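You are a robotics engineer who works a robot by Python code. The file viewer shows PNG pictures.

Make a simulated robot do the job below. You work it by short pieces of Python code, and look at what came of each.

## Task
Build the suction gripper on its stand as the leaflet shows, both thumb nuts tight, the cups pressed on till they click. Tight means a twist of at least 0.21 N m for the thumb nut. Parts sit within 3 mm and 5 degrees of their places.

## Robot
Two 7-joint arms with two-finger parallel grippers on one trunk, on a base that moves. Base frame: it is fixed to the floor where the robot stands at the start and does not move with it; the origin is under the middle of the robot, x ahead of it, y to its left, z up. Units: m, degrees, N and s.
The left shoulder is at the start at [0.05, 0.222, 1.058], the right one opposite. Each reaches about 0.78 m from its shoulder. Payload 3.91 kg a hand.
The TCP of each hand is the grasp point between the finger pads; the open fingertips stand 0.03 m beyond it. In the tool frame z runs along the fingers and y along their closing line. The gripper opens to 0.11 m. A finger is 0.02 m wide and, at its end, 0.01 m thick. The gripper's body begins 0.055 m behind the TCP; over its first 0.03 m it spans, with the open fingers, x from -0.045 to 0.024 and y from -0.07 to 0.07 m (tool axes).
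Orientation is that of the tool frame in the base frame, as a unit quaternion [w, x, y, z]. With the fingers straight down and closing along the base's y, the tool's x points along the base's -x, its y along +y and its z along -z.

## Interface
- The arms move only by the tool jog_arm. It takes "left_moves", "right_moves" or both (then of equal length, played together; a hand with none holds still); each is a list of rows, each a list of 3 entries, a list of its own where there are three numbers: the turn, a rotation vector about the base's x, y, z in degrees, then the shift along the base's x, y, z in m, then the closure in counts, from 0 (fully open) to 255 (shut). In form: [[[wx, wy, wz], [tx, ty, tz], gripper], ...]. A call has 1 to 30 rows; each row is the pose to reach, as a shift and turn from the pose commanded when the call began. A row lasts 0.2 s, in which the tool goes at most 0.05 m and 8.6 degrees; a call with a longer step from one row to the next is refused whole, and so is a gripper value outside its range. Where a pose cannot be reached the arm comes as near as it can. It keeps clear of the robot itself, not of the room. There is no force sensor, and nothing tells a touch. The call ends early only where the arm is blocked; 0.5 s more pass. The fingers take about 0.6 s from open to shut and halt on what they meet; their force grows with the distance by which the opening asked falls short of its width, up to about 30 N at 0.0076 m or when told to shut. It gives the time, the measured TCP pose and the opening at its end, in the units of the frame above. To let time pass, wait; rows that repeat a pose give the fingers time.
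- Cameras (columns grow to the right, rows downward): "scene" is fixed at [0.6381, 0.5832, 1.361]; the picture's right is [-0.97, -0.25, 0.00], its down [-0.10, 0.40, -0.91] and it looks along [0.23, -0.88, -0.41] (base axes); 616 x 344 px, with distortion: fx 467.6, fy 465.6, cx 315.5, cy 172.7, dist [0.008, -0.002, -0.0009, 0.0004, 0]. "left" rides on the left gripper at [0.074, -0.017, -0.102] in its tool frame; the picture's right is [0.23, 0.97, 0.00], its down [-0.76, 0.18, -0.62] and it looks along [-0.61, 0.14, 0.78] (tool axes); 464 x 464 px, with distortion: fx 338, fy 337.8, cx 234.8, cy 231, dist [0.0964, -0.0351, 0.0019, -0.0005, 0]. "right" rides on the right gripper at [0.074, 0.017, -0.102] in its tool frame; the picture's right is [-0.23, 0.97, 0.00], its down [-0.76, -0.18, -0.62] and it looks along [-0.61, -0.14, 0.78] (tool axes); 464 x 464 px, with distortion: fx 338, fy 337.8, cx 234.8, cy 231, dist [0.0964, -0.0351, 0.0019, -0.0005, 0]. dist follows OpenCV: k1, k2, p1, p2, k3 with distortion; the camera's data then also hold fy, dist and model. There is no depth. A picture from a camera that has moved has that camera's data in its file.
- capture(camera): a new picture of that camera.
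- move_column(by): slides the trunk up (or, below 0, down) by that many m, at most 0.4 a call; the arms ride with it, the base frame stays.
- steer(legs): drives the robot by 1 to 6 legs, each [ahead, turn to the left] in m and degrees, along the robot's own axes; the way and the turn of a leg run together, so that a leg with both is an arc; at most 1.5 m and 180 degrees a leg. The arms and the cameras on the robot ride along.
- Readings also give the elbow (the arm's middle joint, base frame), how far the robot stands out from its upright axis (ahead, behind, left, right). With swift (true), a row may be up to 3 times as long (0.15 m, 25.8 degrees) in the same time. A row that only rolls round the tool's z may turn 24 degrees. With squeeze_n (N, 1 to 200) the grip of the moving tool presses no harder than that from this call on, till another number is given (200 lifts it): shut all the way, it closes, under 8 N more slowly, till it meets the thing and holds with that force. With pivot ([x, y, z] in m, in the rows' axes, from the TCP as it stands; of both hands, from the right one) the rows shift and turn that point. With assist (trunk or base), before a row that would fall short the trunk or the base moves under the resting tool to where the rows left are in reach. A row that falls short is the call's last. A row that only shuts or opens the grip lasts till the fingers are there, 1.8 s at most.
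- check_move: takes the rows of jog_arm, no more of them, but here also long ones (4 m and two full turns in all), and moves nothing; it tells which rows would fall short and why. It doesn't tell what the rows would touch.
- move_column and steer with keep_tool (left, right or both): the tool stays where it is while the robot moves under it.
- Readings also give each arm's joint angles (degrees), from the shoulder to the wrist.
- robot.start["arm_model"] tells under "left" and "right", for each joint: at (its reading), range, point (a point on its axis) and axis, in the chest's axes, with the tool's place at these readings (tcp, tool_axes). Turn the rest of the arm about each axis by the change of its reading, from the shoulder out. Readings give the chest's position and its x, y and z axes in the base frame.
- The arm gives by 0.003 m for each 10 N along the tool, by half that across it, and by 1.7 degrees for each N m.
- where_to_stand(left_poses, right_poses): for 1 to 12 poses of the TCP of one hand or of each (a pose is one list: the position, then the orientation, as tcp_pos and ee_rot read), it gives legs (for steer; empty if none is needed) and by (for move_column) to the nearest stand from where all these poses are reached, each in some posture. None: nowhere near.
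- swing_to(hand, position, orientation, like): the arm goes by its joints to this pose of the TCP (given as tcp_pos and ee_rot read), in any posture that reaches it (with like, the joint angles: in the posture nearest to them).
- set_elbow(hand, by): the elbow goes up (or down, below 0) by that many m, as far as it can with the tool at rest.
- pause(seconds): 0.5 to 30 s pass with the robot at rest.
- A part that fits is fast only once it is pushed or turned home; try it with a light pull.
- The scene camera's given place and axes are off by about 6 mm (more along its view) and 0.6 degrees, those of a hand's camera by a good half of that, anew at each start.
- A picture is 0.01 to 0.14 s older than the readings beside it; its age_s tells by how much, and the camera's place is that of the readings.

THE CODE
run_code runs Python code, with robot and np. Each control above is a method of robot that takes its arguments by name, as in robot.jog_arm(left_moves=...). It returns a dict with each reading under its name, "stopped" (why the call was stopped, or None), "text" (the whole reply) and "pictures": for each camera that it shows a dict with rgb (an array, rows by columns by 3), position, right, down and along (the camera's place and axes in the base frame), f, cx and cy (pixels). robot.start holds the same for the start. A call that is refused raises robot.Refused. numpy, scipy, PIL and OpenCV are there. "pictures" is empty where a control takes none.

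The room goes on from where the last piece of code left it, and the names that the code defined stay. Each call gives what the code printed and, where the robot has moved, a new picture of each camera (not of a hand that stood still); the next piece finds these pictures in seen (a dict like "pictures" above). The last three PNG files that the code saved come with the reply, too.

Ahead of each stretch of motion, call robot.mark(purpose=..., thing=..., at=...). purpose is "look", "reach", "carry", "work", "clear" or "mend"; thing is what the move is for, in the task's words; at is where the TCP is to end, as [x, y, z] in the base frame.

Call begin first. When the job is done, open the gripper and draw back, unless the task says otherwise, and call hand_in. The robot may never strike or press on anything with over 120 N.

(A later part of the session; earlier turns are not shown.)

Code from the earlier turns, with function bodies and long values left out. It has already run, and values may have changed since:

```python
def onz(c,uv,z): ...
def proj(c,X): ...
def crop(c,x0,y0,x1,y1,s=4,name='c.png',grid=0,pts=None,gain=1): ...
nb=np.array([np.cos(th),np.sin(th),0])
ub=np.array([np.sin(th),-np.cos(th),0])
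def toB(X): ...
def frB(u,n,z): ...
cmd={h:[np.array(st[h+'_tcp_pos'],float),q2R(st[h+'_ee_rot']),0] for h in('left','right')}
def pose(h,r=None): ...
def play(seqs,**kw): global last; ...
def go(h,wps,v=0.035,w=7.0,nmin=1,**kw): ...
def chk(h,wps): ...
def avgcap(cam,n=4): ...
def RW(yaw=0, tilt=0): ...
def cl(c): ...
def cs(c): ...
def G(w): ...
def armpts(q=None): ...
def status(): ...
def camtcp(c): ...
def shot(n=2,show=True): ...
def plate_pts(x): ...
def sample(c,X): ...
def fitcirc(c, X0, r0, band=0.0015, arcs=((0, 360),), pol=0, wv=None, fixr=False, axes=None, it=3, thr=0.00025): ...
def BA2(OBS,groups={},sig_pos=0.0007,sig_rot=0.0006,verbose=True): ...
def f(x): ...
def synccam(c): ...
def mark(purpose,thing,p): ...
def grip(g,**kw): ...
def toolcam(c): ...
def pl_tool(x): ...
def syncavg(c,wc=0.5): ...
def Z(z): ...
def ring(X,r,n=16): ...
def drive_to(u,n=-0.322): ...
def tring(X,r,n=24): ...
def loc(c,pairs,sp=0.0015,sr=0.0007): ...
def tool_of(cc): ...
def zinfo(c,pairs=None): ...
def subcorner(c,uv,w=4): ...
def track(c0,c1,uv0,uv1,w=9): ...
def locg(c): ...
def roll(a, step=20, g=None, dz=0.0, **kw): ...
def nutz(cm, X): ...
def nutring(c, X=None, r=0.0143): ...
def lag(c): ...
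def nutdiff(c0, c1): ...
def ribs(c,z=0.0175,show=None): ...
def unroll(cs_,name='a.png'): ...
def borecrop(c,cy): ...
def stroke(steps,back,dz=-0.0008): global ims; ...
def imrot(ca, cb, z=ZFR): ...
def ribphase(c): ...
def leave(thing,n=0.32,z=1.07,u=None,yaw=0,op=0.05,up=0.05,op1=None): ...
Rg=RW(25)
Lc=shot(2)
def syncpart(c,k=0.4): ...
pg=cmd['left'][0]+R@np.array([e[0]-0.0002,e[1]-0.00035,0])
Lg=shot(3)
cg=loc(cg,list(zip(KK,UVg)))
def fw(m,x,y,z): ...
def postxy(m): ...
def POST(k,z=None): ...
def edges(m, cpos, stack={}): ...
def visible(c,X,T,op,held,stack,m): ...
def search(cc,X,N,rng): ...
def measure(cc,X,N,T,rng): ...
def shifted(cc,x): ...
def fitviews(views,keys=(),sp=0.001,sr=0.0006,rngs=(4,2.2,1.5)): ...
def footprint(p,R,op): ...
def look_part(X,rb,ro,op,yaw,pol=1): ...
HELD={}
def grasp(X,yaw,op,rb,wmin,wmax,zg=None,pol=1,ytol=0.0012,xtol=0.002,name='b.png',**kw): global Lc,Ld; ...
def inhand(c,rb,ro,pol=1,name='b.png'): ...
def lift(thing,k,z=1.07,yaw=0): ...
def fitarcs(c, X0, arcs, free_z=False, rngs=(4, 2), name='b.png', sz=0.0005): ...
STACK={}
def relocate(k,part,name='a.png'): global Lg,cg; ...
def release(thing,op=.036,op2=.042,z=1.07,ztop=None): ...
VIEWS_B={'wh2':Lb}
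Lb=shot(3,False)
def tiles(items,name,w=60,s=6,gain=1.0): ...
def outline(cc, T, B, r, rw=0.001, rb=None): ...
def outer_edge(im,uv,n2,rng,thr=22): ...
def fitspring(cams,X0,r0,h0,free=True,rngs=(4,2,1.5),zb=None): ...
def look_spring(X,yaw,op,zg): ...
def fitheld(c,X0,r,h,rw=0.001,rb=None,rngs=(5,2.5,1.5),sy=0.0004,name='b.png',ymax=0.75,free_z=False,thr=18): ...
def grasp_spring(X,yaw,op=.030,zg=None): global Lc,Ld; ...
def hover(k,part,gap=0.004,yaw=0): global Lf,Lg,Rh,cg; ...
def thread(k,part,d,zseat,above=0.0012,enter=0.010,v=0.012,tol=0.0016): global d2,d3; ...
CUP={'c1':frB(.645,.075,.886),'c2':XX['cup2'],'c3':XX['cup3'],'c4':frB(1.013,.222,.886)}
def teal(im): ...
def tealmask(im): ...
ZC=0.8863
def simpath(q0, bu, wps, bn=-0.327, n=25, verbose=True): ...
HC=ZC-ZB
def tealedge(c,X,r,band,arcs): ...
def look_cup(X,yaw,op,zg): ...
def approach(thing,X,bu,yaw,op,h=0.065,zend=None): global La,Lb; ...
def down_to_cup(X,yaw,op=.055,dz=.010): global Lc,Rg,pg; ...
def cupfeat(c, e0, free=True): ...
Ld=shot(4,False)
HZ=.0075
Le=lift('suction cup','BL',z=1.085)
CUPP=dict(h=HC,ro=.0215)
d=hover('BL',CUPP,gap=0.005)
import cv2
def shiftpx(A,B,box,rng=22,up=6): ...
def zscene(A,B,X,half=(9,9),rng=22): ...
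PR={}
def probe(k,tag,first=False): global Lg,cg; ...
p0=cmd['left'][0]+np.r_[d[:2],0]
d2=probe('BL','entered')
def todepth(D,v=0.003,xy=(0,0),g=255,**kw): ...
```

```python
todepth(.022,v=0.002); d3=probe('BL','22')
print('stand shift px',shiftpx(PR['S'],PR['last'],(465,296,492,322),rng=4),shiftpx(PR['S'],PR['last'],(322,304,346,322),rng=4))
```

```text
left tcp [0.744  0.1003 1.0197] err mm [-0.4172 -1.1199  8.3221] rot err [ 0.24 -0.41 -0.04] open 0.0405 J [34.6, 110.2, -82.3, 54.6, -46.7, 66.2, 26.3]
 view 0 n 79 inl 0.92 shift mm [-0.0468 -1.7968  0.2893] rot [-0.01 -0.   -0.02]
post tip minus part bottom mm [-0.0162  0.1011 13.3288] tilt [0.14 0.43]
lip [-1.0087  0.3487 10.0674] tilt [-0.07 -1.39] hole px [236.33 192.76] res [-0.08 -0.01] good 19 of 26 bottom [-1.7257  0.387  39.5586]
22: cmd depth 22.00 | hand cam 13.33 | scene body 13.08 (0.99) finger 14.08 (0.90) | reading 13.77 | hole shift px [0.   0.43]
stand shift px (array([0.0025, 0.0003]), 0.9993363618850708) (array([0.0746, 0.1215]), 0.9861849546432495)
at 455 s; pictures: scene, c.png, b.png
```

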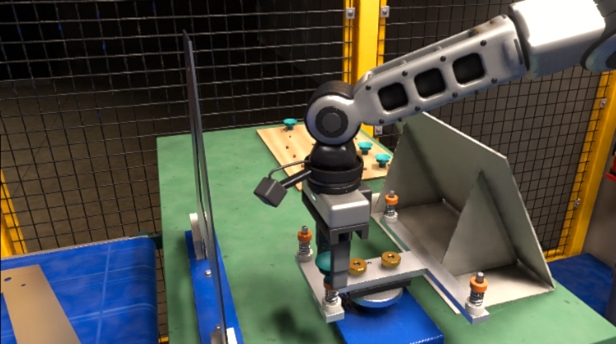

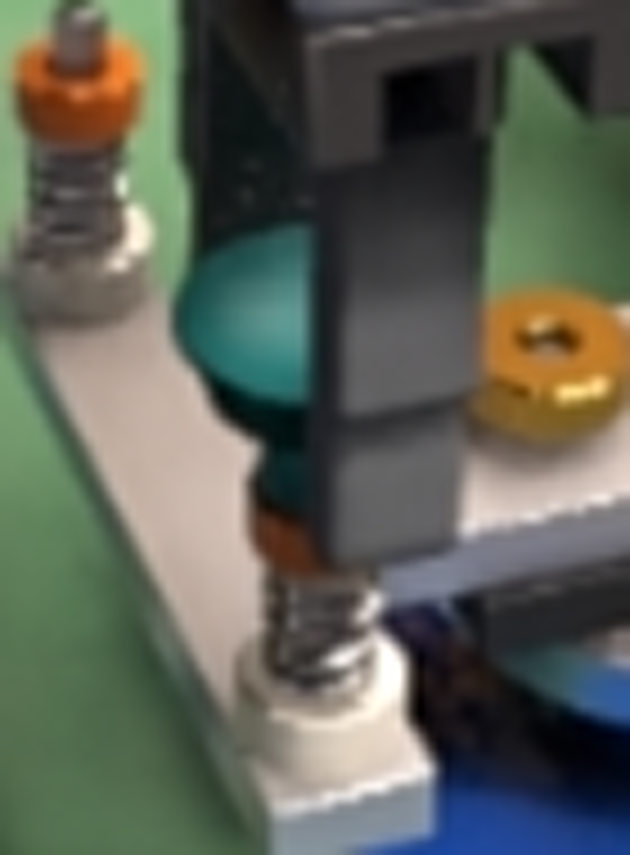

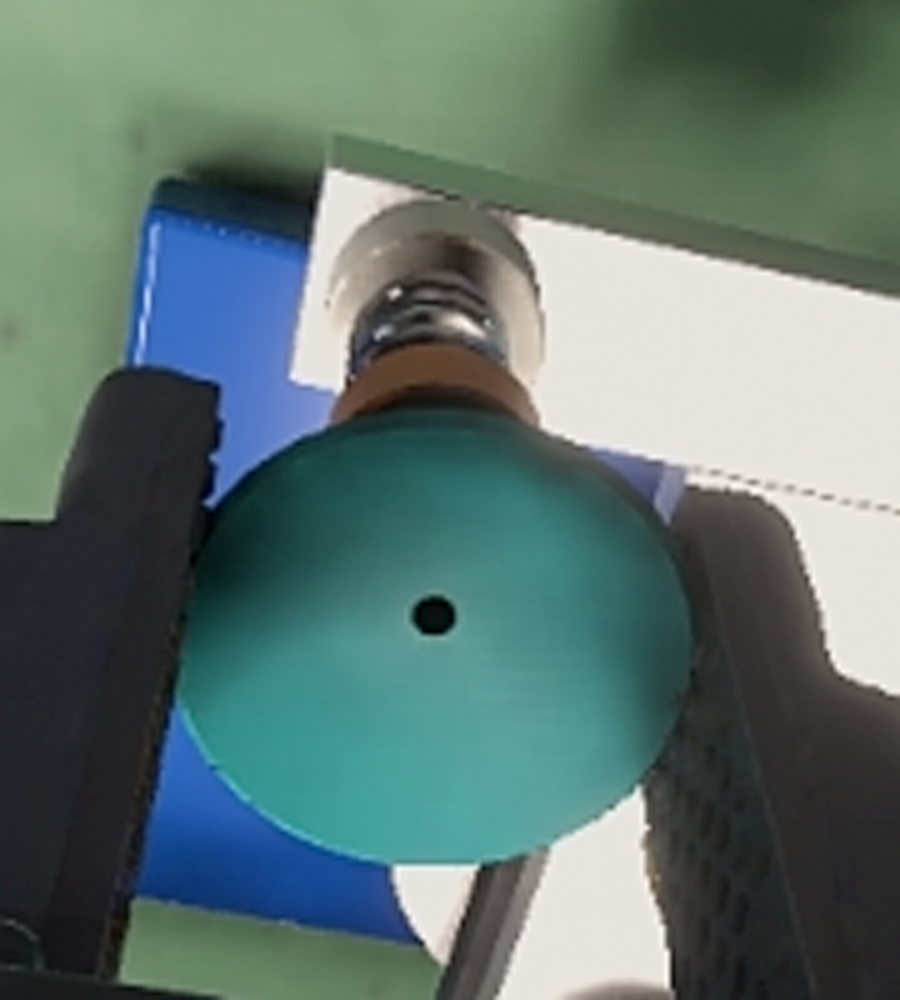

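```python
S_home=PR['last']; dep_home=PR['depth']
todepth(.0108,v=0.004); d4=probe('BL','pull')
print('cup moved in scene mm',zscene(S_home,PR['last'],POST('BL')+Z(.014)+nb*.015,(5,9),rng=8))
```

```text
left tcp [0.7444 0.1003 1.0198] err mm [-0.0172 -1.1199 -2.7779] rot err [ 0.19  0.18 -0.26] open 0.0405 J [34.1, 110.2, -81.6, 54.4, -47.0, 67.1, 26.3]
 view 0 n 74 inl 1.0 shift mm [ 0.4373 -0.7054 -0.3102] rot [-0.  0. -0.]
post tip minus part bottom mm [ 0.0614  0.0935 13.1316] tilt [-0.1  -0.01]
lip [-1.0086  0.3404 10.0659] tilt [-0.15 -1.43] hole px [236.31 192.77] res [-0.06 -0.  ] good 19 of 25 bottom [-1.7469  0.418  39.5565]
pull: cmd depth 10.80 | hand cam 13.13 | scene body 12.46 (0.99) finger 13.79 (0.88) | reading 13.67 | hole shift px [-0.02  0.44]
cup moved in scene mm (-4.554722631357921e-05, 0.99)
at 456 s; pictures: scene, c.png, b.png
```

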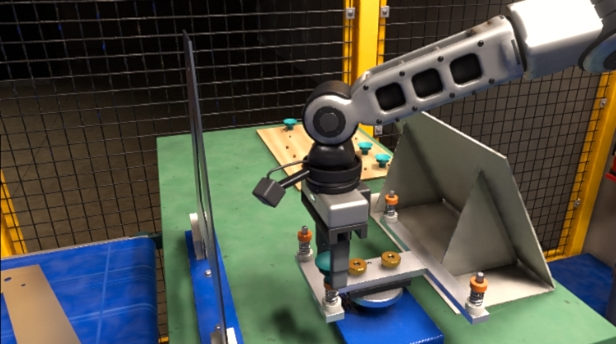

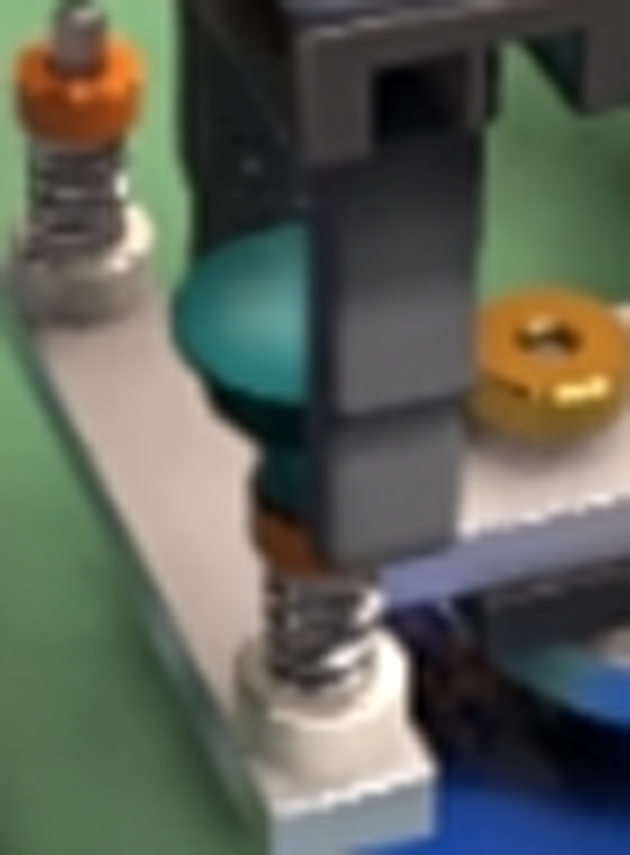

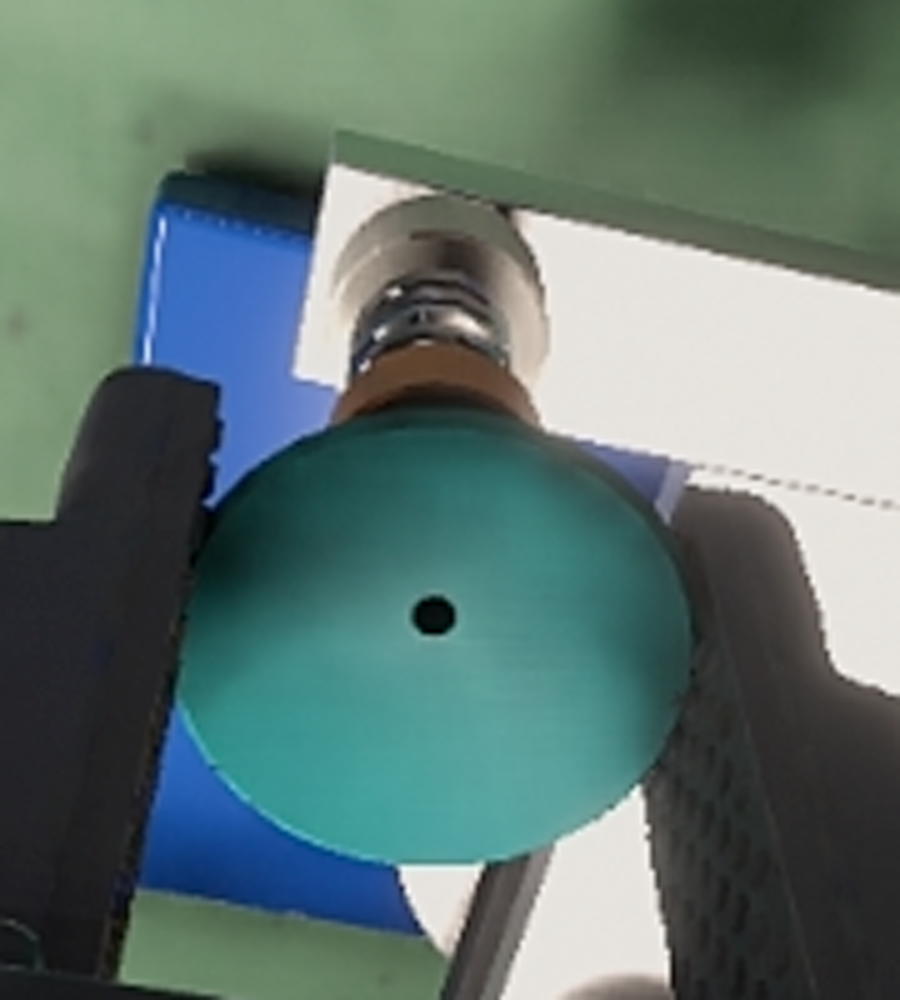

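```python
ZCT=POST('BL')[2]-.013+HC
def release_cup(k,op2=.056):
    release('suction cup',op=.056,op2=op2,z=1.085,ztop=ZCT); STACK[k]=(ZCT,.022)
    cS=avgcap('scene',4); crop(cS,280,160,510,330,4.5,'c.png'); return cS
S_c1=release_cup('BL')
X=frB(1.011,.2216,ZC)
approach('suction cup',X,0.72,0,.056,h=0.052,zend=ZC+.010); Xp=look_cup(X,0,.055,ZC+.010); VIEWS_B['cup4']=Lb
```

```text
left tcp [0.745  0.1003 1.0235] err mm [ 0.5828 -1.1199  0.9221] rot err [ 0.19  0.18 -0.26] open 0.0561 J [34.0, 110.1, -80.9, 53.8, -47.1, 67.8, 26.2]
left tcp [0.6755 0.0103 1.0853] err mm [-0.9343 -1.1795  0.3   ] rot err [ 0.22  0.07 -0.26] open 0.0561 J [29.9, 130.0, -70.0, 90.4, -51.7, 63.0, 47.5]
carried cmd minus reading mm [1.3407 0.8633 0.0787]
base [ 0.7182 -0.3283  1.24  ] 0.55 tcp [0.8608 0.3227 1.0849] elbow [0.6814 0.1339 1.3963] leaflet dist: upper 0.318 fore 0.327 hand 0.379
left tcp [ 1.0827 -0.7813  0.9402] err mm [-0.0974 -0.5507  1.9   ] rot err [ 0.18 -0.19 -0.15] open 0.0561 J [5.0, 101.9, -39.2, 95.4, -79.4, 55.6, 86.7]
base [ 0.7181 -0.3284  1.24  ] 0.56 tcp [1.0114 0.2212 0.9402] elbow [0.7743 0.1882 1.2902] leaflet dist: upper 0.306 fore 0.313 hand 0.497
rim [1.0111 0.2217 0.8863] 43.45 1.0 hole [1.0111 0.2224 0.8806] 3.83 1.0
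at 464 s; pictures: scene, right, left, c.png, a.png
```

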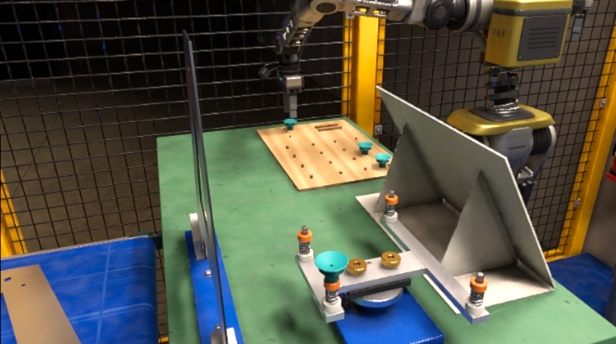

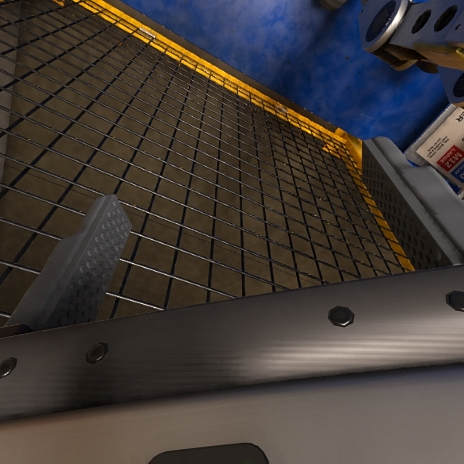

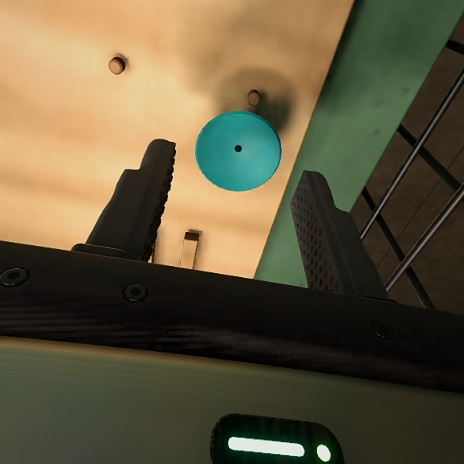

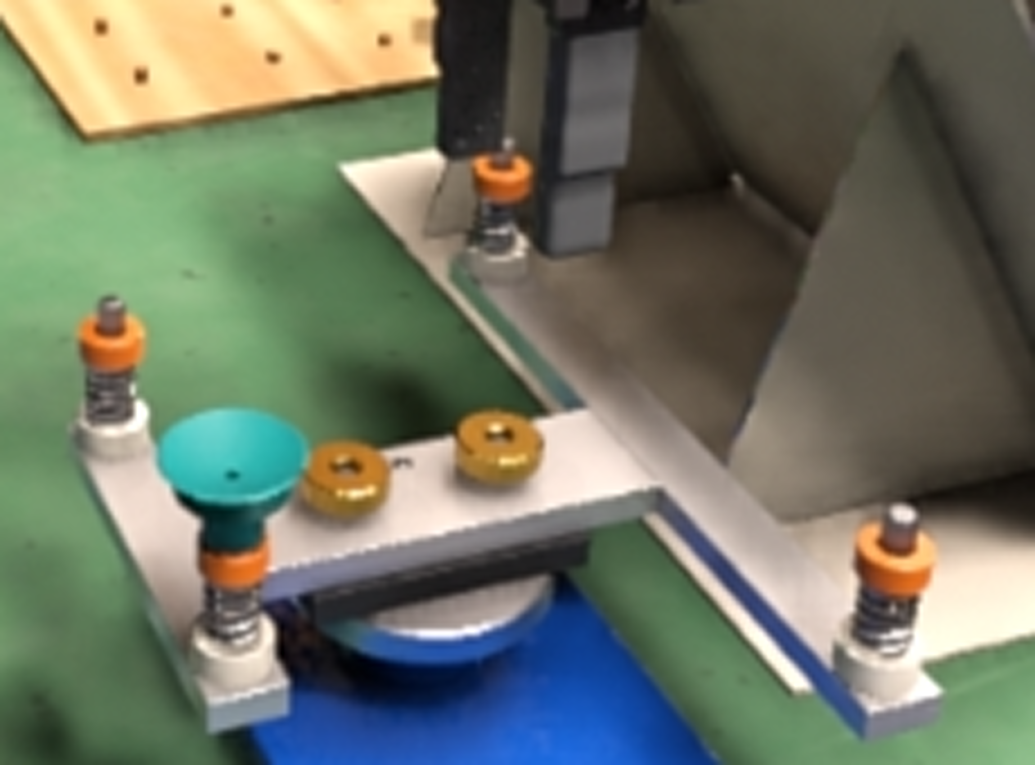

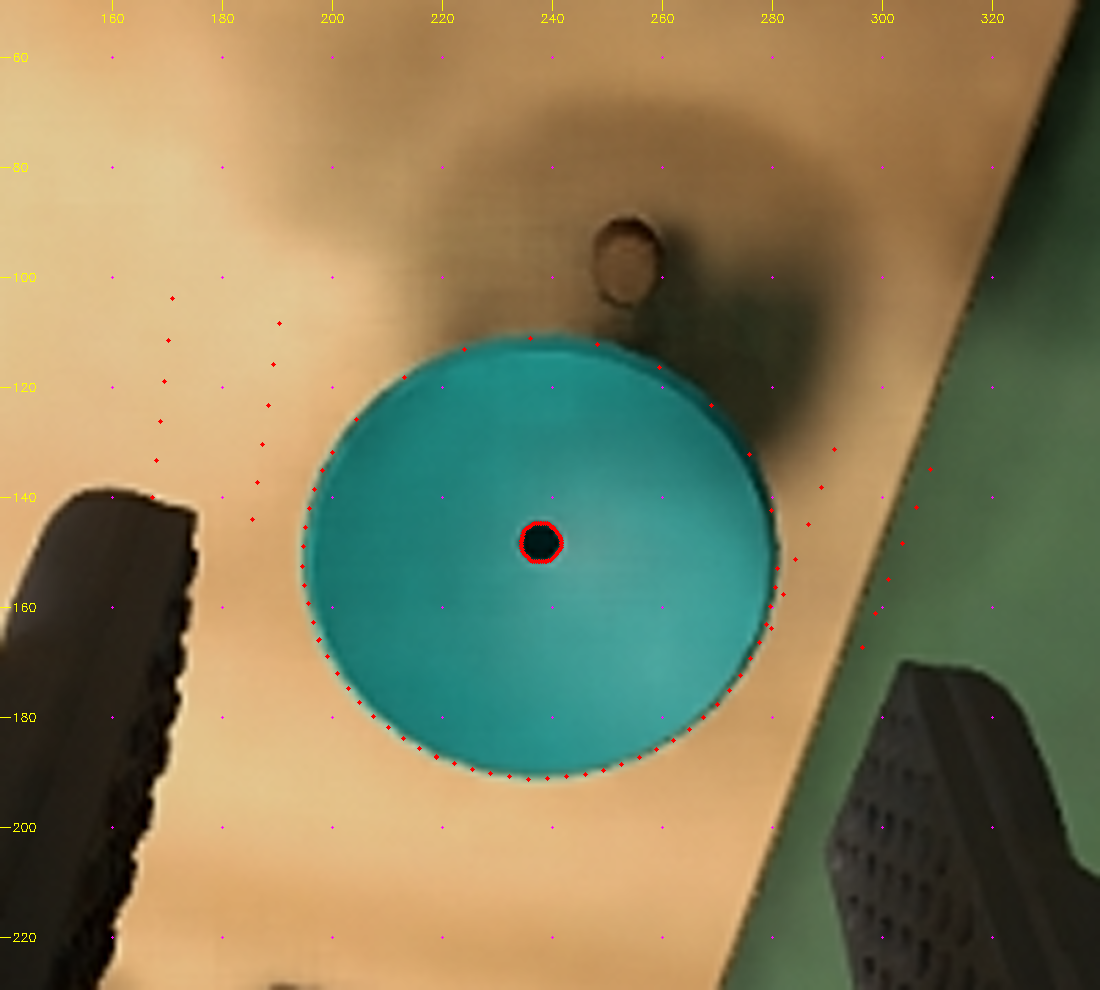

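```python
def grasp_cup(Xp,yaw):
    global pg,Lc,Ld
    down_to_cup(Xp+nb*.0003,yaw); p,R=camtcp(Lc); e0=R.T@(Xp-p)
    e=fitheld(Lc,e0,.02175,.0015,rw=.0002,sy=.003,ymax=1.1,free_z=True,name=None); e[2]=0.5*(e[2]+e0[2])
    x,_,_=cupfeat(Lc,e,free=False); rows=[]
    if abs(x[1]-.0004)>.0008 or abs(x[0])>.003:
        pg=pg+R@np.array([x[0] if abs(x[0])>.002 else 0,x[1]-.0004,0]); rows.append((pg,Rg,G(.055)))
        if abs(x[0])>.002: x[0]=0
    r=play({'left':rows+[(pg,Rg,255)]}); Ld=shot(4,False); HELD['op']=r['left_opening']; assert .039<HELD['op']<.044
    x[1]=.0004; xd,_,_=cupfeat(Ld,x[:3]); return x,xd
def carry_cup(k,x,xd):
    global Le,d
    Le=lift('suction cup',k,z=1.085); xe,qh,uv=cupfeat(Le,np.r_[xd[:2],0.5*(x[2]+xd[2])]); crop(Le,150,120,330,285,5,'b.png',grid=20,pts=uv,gain=1.2)
    xm=0.5*(xd+xe); HELD['qh']=qh; HELD['x6']=xm
    HELD['t']=xm[:3]+0.5*HC*np.array([xm[4],-xm[3],0]); print('HELD',HELD['t']*1e3); assert np.degrees(np.hypot(*xm[3:]))<3
x,xd=grasp_cup(Xp,0); carry_cup('BR',x,xd)
d=hover('BR',CUPP,gap=0.005)
```

```text
left tcp [ 1.0811 -0.7821  0.8951] err mm [-1.8276 -1.196  -1.2   ] rot err [-0.03  0.11 -0.15] open 0.0543 J [2.9, 94.5, -38.4, 91.4, -85.5, 54.7, 87.6]
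in hand [-0.6692  0.8352  9.1949] good 40 of 44
lip [-1.0407  0.846   9.6709] tilt [0. 0.] hole px [237.39 193.26] res [ 0.05 -0.07] good 25 of 28 bottom [-1.0406  0.846  39.1709]
left tcp [ 1.0811 -0.782   0.8956] err mm [-1.8276 -1.096  -0.7   ] rot err [ 0.11  0.03 -0.15] open 0.0399 J [3.0, 94.6, -38.4, 91.5, -85.4, 54.7, 87.6]
lip [-1.1154  0.4437  9.6895] tilt [0.73 0.23] hole px [236.07 193.11] res [ 0.21 -0.08] good 28 of 28 bottom [-0.997   0.0702 39.1869]
left tcp [ 1.1508 -0.5609  1.0831] err mm [-0.6133  0.2914 -1.9   ] rot err [-0.03  0.11 -0.15] open 0.0399 J [25.0, 118.0, -66.2, 64.5, -48.6, 71.2, 35.0]
base [ 0.7182 -0.3283  1.2403] 0.55 tcp [0.8652 0.3996 1.0831] elbow [0.7185 0.1652 1.3557] leaflet dist: upper 0.308 fore 0.315 hand 0.421
lip [-1.3955  0.4461 10.2804] tilt [ 0.51 -0.31] hole px [236.1  193.02] res [ 0.07 -0.06] good 21 of 28 bottom [-1.5567  0.1832 39.7788]
HELD [-1.2661  0.2858  9.985 ]
carried cmd minus reading mm [-1.1385  1.5662 -0.1311]
base [ 0.0598 -0.3263  1.2399] -0.9 tcp [0.2275 0.3981 1.0844] elbow [0.0731 0.1671 1.3555] leaflet dist: upper 0.225 fore 0.230 hand 0.233
left tcp [0.8095 0.0003 1.0371] err mm [-0.0128 -0.6481  0.5095] rot err [-0.1   0.33 -0.4 ] open 0.0399 J [26.7, 110.2, -72.8, 54.2, -46.5, 69.0, 29.4]
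base [ 0.0599 -0.3264  1.2399] -0.9 tcp [0.2089 0.4248 1.0371] elbow [0.0851 0.1814 1.3184] leaflet dist: upper 0.195 fore 0.198 hand 0.260
 view 0 n 66 inl 0.94 shift mm [-0.6082  0.5436 -0.2737] rot [ 0. -0.  0.]
post tip minus part bottom mm [-0.551  -0.3594 -4.9337] tilt [ 0.13 -0.27]
at 474 s; pictures: scene, right, left, b.png, a.png
```

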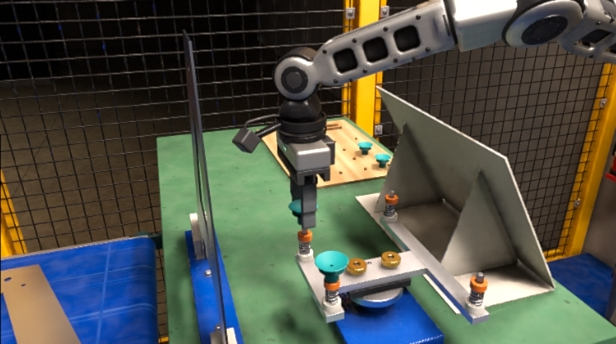

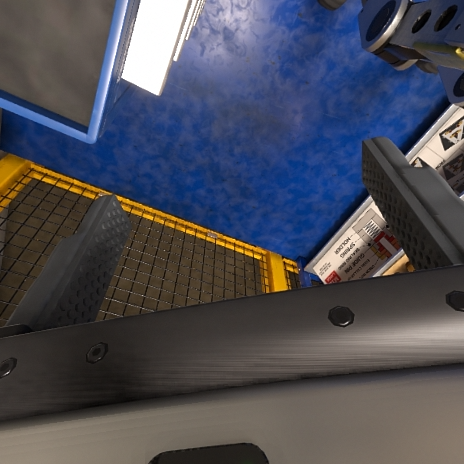

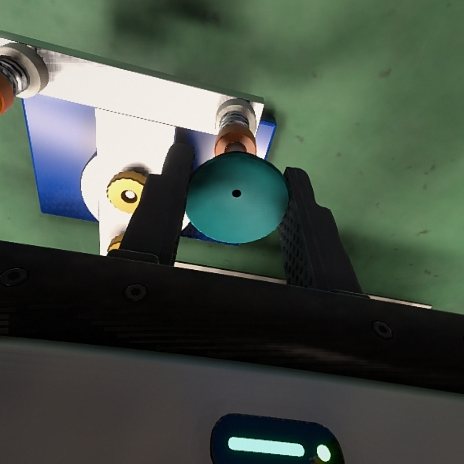

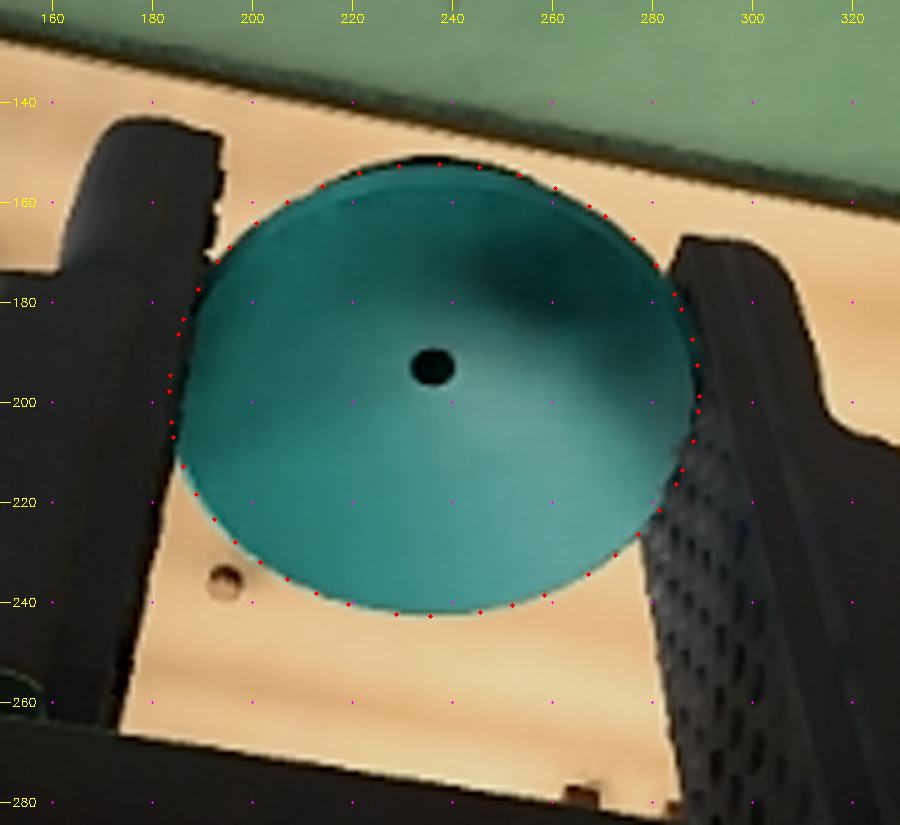

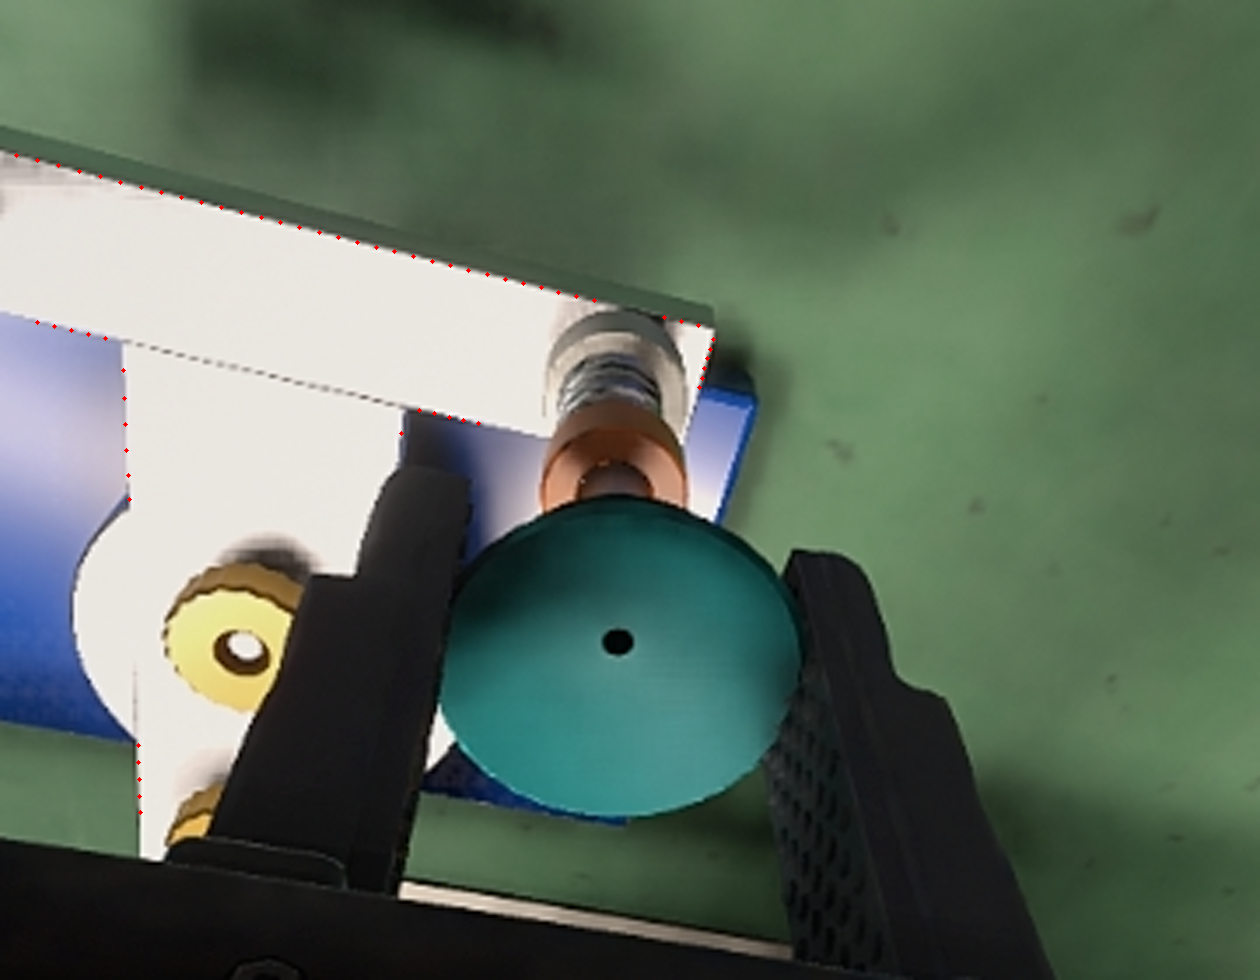

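```python
def enter_cup(k):
    global d,d2
    if np.hypot(*d[:2])>0.0013:
        go('left',[(cmd['left'][0]+np.r_[d[:2],min(0,d[2]+.003)],Rh,255)],v=0.01); d=relocate(k,CUPP,None)
    assert np.hypot(*d[:2])<0.0015
    probe(k,'hover',True); p0=cmd['left'][0]+np.r_[d[:2],0]
    go('left',[(p0+Z(min(0,d[2]+.0015)),Rh,255),(p0+Z(d[2]-.007),Rh,255)],v=0.004)
    d2=probe(k,'entered'); x,q,_=cupfeat(Lg,HELD['t'])
    assert d2[2]>.0035 and np.linalg.norm(q-HELD['qh'])<1.2 and np.degrees(np.hypot(*x[3:]))<3.5,'not entered'
def press_cup(k,D=.022):
    global d3,S_home
    mark('work','suction cup',np.r_[POST(k)[:2],POST(k)[2]-.013+.040])
    todepth(D,v=0.003,xy=0.5*d2[:2]); d3=probe(k,'pressed'); S_home=PR['last']
    print('stand shift px',shiftpx(PR['S'],PR['last'],(465,306,492,324),rng=4),shiftpx(PR['S'],PR['last'],(322,304,346,322),rng=4))
enter_cup('BR'); press_cup('BR')
```

```text
view 0 n 66 inl 0.95 shift mm [-0.6164  0.5574 -0.2387] rot [ 0. -0.  0.]
post tip minus part bottom mm [-0.542  -0.3726 -4.9689] tilt [ 0.13 -0.27]
lip [-1.1508  0.3926  9.7961] tilt [ 0.93 -0.32] hole px [236.07 193.04] res [-0.02  0.02] good 21 of 27 bottom [-1.3133 -0.0866 39.2918]
hover: cmd depth -4.93 | hand cam -4.97 | scene body -4.94 (1.00) finger -4.91 (0.99) | reading -4.93 | hole shift px [-0.03  0.02]
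left tcp [ 0.809  -0.0015  1.025 ] err mm [ 0.091  -2.7092  0.3432] rot err [-0.18  0.19 -0.26] open 0.0399 J [27.0, 109.4, -74.2, 54.4, -46.0, 67.5, 29.3]
 view 0 n 59 inl 1.0 shift mm [-0.6903 -0.031   0.1023] rot [ 0.  0. -0.]
post tip minus part bottom mm [-0.7674  0.503   5.5145] tilt [ 0.07 -0.19]
lip [-1.1398  0.3927  9.6253] tilt [ 0.86 -0.43] hole px [236.09 193.3 ] res [-0.03 -0.  ] good 23 of 28 bottom [-1.3632 -0.0494 39.1211]
entered: cmd depth 7.00 | hand cam 5.51 | scene body 5.81 (0.98) finger 5.50 (0.91) | reading 7.17 | hole shift px [-0.01  0.27]
lip [-1.1398  0.3927  9.6253] tilt [ 0.86 -0.43] hole px [236.09 193.3 ] res [-0.03 -0.  ] good 23 of 28 bottom [-1.3632 -0.0494 39.1211]
left tcp [0.808  0.0004 1.0187] err mm [-0.9069 -1.2679  9.0432] rot err [ 0.1  -0.33  0.33] open 0.0399 J [27.0, 108.6, -75.4, 54.3, -45.5, 65.8, 29.7]
 view 0 n 50 inl 0.96 shift mm [-0.9501  0.1336  0.7159] rot [ 0.  0. -0.]
post tip minus part bottom mm [-0.5955  0.2392 13.1685] tilt [0.3  0.38]
lip [-0.8646  0.3381  9.0316] tilt [ 0.84 -0.56] hole px [236.09 193.53] res [-0.01 -0.  ] good 26 of 27 bottom [-1.155  -0.0941 38.527 ]
pressed: cmd depth 22.00 | hand cam 13.17 | scene body 14.43 (0.89) finger 13.71 (0.94) | reading 13.47 | hole shift px [-0.01  0.51]
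stand shift px (array([0.014 , 0.0327]), 0.9976584315299988) (array([-0.0091,  0.0034]), 0.9989917278289795)
at 484 s; pictures: scene, left, c.png, b.png
```

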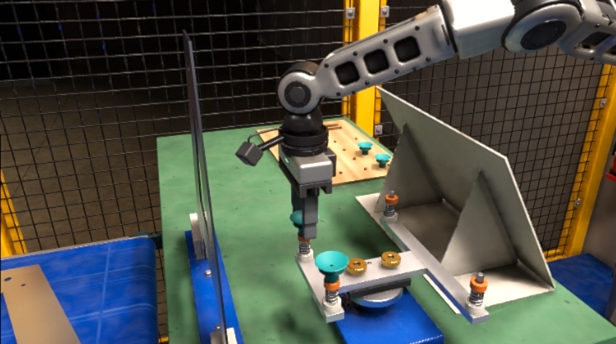

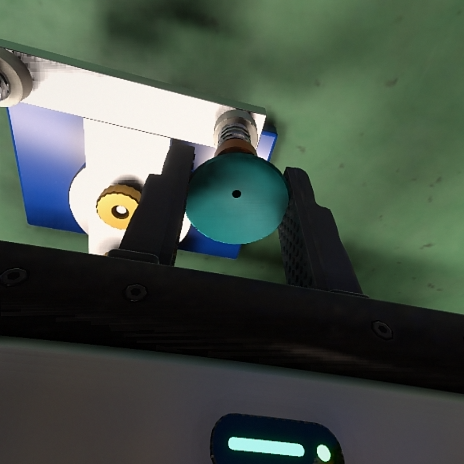

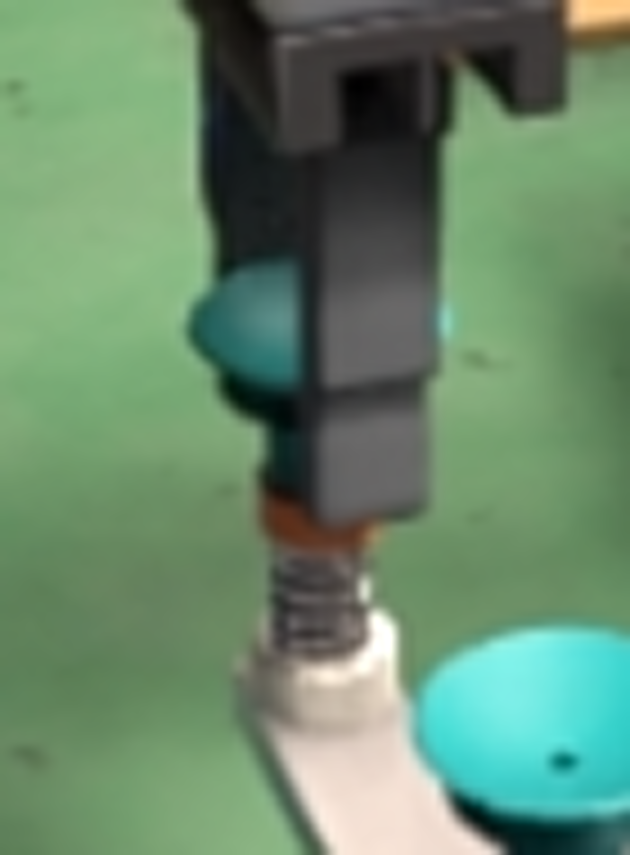

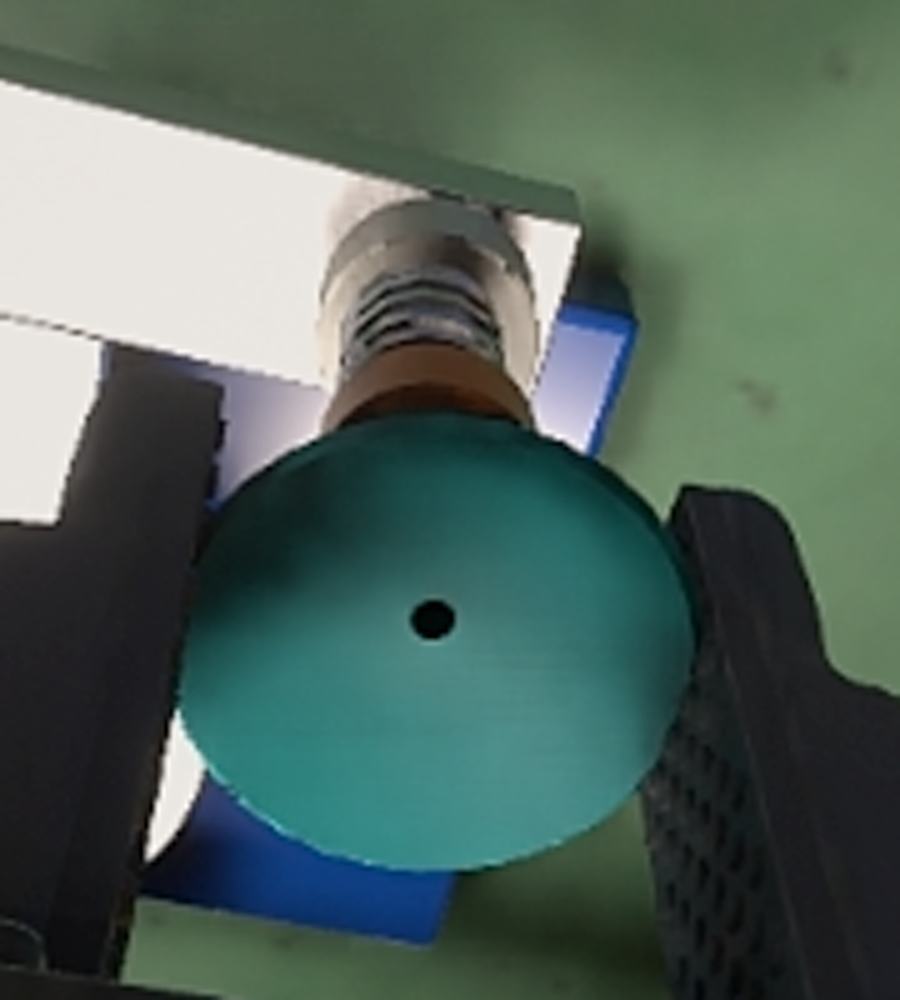

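```python
def pull_cup(k):
    todepth(.0108,v=0.004); d4=probe(k,'pull'); dz,sc=zscene(S_home,PR['last'],POST(k)+Z(.014)+nb*.015,(5,9),rng=8)
    lagz=(cmd['left'][0][2]-pose('left')[0][2])*1e3; print('cup moved mm %.2f (%.2f), hand lags %.1f'%(dz*1e3,sc,lagz))
    assert abs(dz)<.0005 and d4[2]>.0122,'did not hold'
pull_cup('BR')
S_c2=release_cup('BR')
X=frB(.7404,.0803,ZC)
approach('suction cup',X,0.56,0,.056,h=0.052,zend=ZC+.010); Xp=look_cup(X,0,.055,ZC+.010); VIEWS_B['cup2']=Lb
chk('left',[(np.r_[Xp[:2],ZC+.010],RW(0),G(.055))])
```

```text
left tcp [0.8083 0.0004 1.0187] err mm [-0.6069 -1.2679 -2.1568] rot err [-0.03  0.11  0.22] open 0.0399 J [26.7, 108.9, -74.9, 54.6, -45.7, 66.4, 29.8]
 view 0 n 53 inl 0.92 shift mm [-1.0767  0.0123  0.4482] rot [0. 0. 0.]
post tip minus part bottom mm [-0.534   0.4186 13.2384] tilt [-0.01 -0.01]
lip [-0.9467  0.3455  9.1955] tilt [ 0.6  -0.93] hole px [236.09 193.55] res [0.   0.04] good 23 of 26 bottom [-1.4233  0.0345 38.69  ]
pull: cmd depth 10.80 | hand cam 13.24 | scene body 13.99 (0.89) finger 13.26 (0.92) | reading 13.47 | hole shift px [-0.    0.52]
cup moved mm 0.04 (1.00), hand lags 2.2
left tcp [0.8083 0.0016 1.0209] err mm [-0.6069 -0.0679  0.0432] rot err [0.08 0.14 0.33] open 0.0558 J [26.7, 109.0, -74.8, 54.3, -45.7, 66.7, 29.6]
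left tcp [ 0.7241 -0.0603  1.0849] err mm [ 0.4037 -0.3744 -0.1   ] rot err [0.11 0.03 0.33] open 0.0558 J [26.8, 132.0, -71.5, 91.5, -47.7, 60.0, 45.9]
carried cmd minus reading mm [-0.0119  1.0692  1.7203]
base [ 0.5656 -0.3281  1.24  ] 0.76 tcp [0.6977 0.3226 1.0838] elbow [0.5318 0.1276 1.4081] leaflet dist: upper 0.264 fore 0.257 hand 0.242
left tcp [ 0.8155 -0.6334  0.9374] err mm [-0.1152 -0.3115 -0.9   ] rot err [ 0.04  0.25 -0.15] open 0.0558 J [-10.5, 125.6, -49.7, 137.2, -110.4, 23.9, 135.4]
base [ 0.5656 -0.328   1.2397] 0.76 tcp [0.7406 0.08   0.9374] elbow [0.6514 0.1462 1.3955] leaflet dist: upper 0.273 fore 0.226 hand 0.236
rim [0.7404 0.0782 0.8863] 43.59 1.0 hole [0.7403 0.079  0.8806] 3.77 1.0
every row is in reach
at 500 s; pictures: scene, right, left, b.png, c.png, a.png
```

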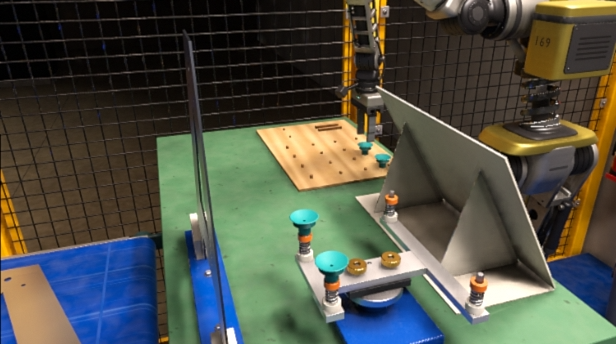

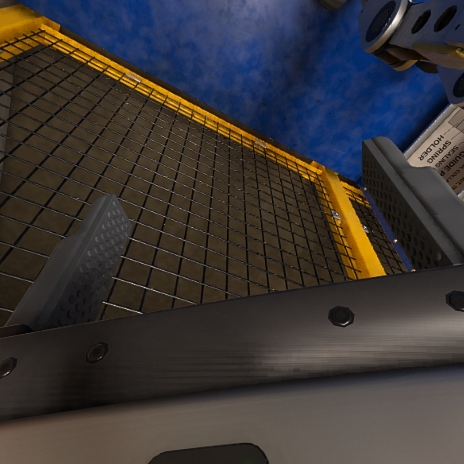

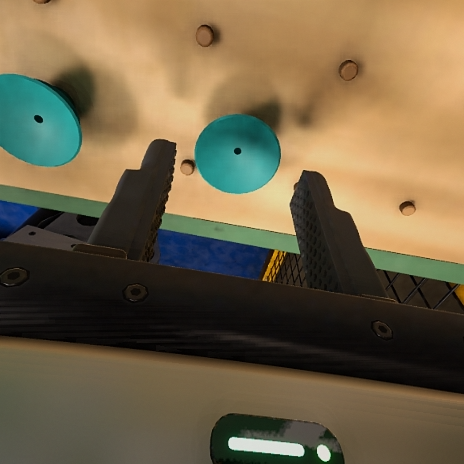

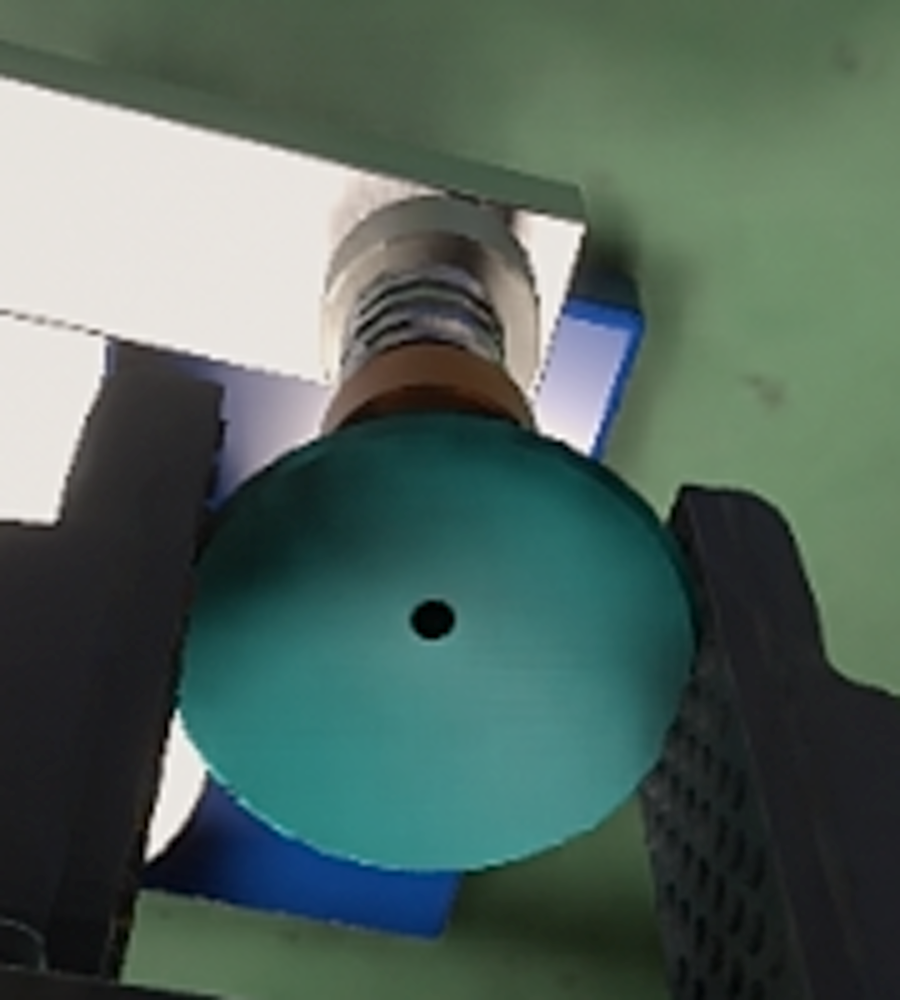

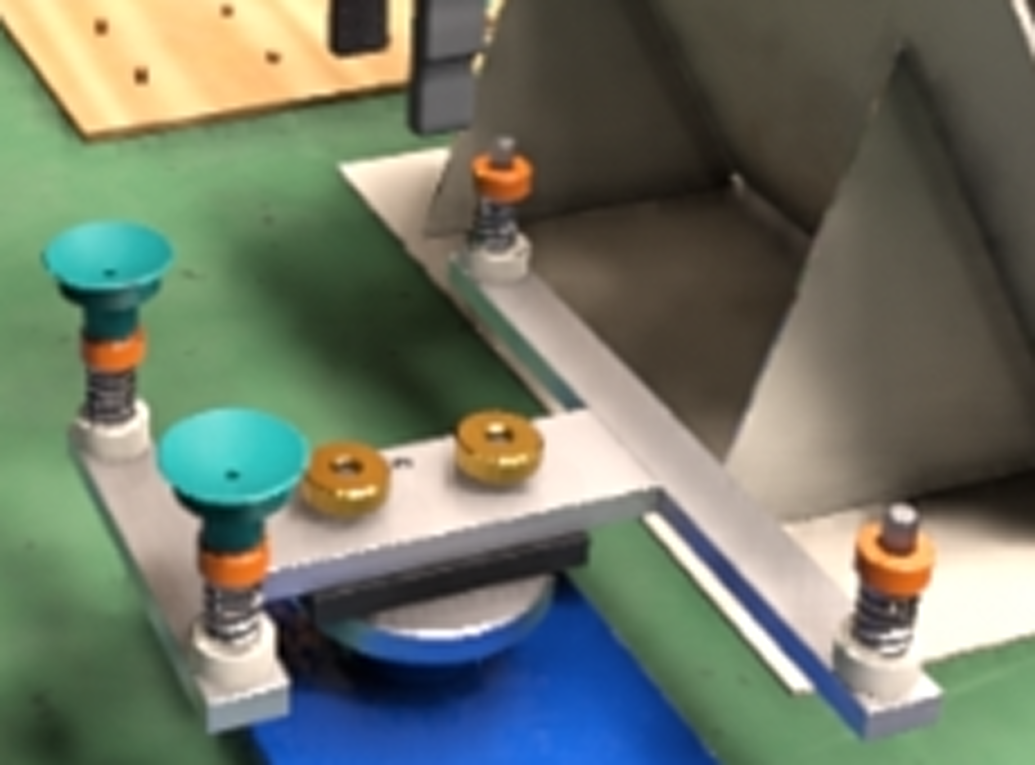

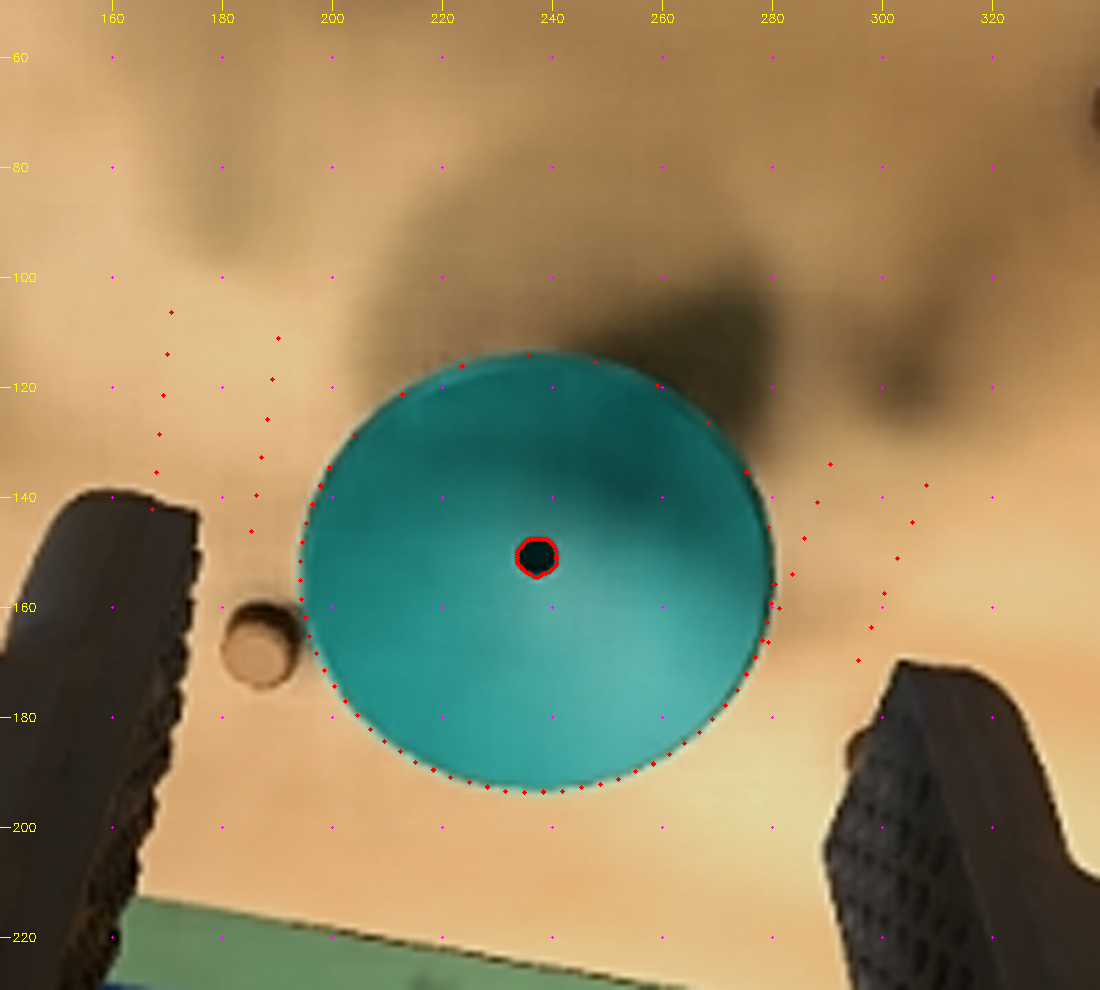

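```python
cb=cl(Lb); Xh=onz(cb,(38.5,119),ZC-HZ); print('c1',toB(Xh)); CUP['c1']=np.r_[Xh[:2],ZC]
x,xd=grasp_cup(Xp,0); status(); carry_cup('FR',x,xd)
d=hover('FR',CUPP,gap=0.005)
```

```text
c1 [0.6432 0.0715 0.8788]
left tcp [ 0.8152 -0.6346  0.8969] err mm [ 1.149  -0.3377  0.6   ] rot err [ 0.25 -0.04 -0.15] open 0.0547 J [-10.7, 113.4, -49.9, 133.0, -121.6, 31.1, 141.1]
in hand [-0.5587 -0.0601 10.2847] good 41 of 45
lip [-0.7519  0.0159 10.5483] tilt [0. 0.] hole px [235.64 191.23] res [ 0.06 -0.09] good 28 of 28 bottom [-0.7518  0.0157 40.0483]
left tcp [ 0.8151 -0.6344  0.8968] err mm [ 1.049  -0.1377  0.5   ] rot err [ 0.36 -0.01 -0.15] open 0.0422 J [-10.7, 113.3, -49.9, 133.0, -121.5, 31.3, 141.1]
lip [-0.4208  0.3301 10.0011] tilt [-0.11  0.44] hole px [236.62 191.49] res [ 0.03 -0.27] good 26 of 27 bottom [-0.1949  0.3873 39.5002]
base [ 0.5657 -0.328   1.2397] 0.76 tcp [0.7412 0.0791 0.8968] elbow [0.641  0.1746 1.3392] leaflet dist: upper 0.238 fore 0.202 hand 0.239
left tcp [ 0.9779 -0.4979  1.0855] err mm [0.2183 0.1096 0.5   ] rot err [-0.11 -0.03 -0.04] open 0.0422 J [25.7, 134.4, -68.0, 99.4, -49.3, 57.8, 51.0]
base [ 0.5651 -0.3269  1.2387] 0.76 tcp [0.7172 0.2902 1.0855] elbow [0.5313 0.1205 1.4177] leaflet dist: upper 0.269 fore 0.260 hand 0.237
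lip [-0.5424  0.4357 10.524 ] tilt [ 0.16 -0.13] hole px [236.67 191.07] res [ 0.03 -0.09] good 22 of 28 bottom [-0.6115  0.3517 40.0238]
HELD [-0.4424  0.3762 10.2626]
carried cmd minus reading mm [-0.2805  1.144   1.1407]
base [ 0.1162 -0.3277  1.2387] -0.59 tcp [0.2838 0.285  1.0839] elbow [0.0934 0.1204 1.4178] leaflet dist: upper 0.269 fore 0.203 hand 0.121
left tcp [ 0.6935 -0.1532  1.0361] err mm [ 0.0237  0.1182 -0.7681] rot err [ 0.    0.   -0.15] open 0.0422 J [23.1, 134.6, -72.6, 110.9, -53.6, 45.2, 58.9]
base [ 0.1167 -0.3273  1.2388] -0.59 tcp [0.2728 0.2433 1.0361] elbow [0.1002 0.1204 1.4209] leaflet dist: upper 0.269 fore 0.139 hand 0.079
 view 0 n 74 inl 0.96 shift mm [-1.7904  1.8364  0.4317] rot [0.01 0.   0.01]
post tip minus part bottom mm [-0.5531 -0.0714 -6.1151] tilt [ 0.16 -0.  ]
at 511 s; pictures: scene, right, left, b.png, a.png
```

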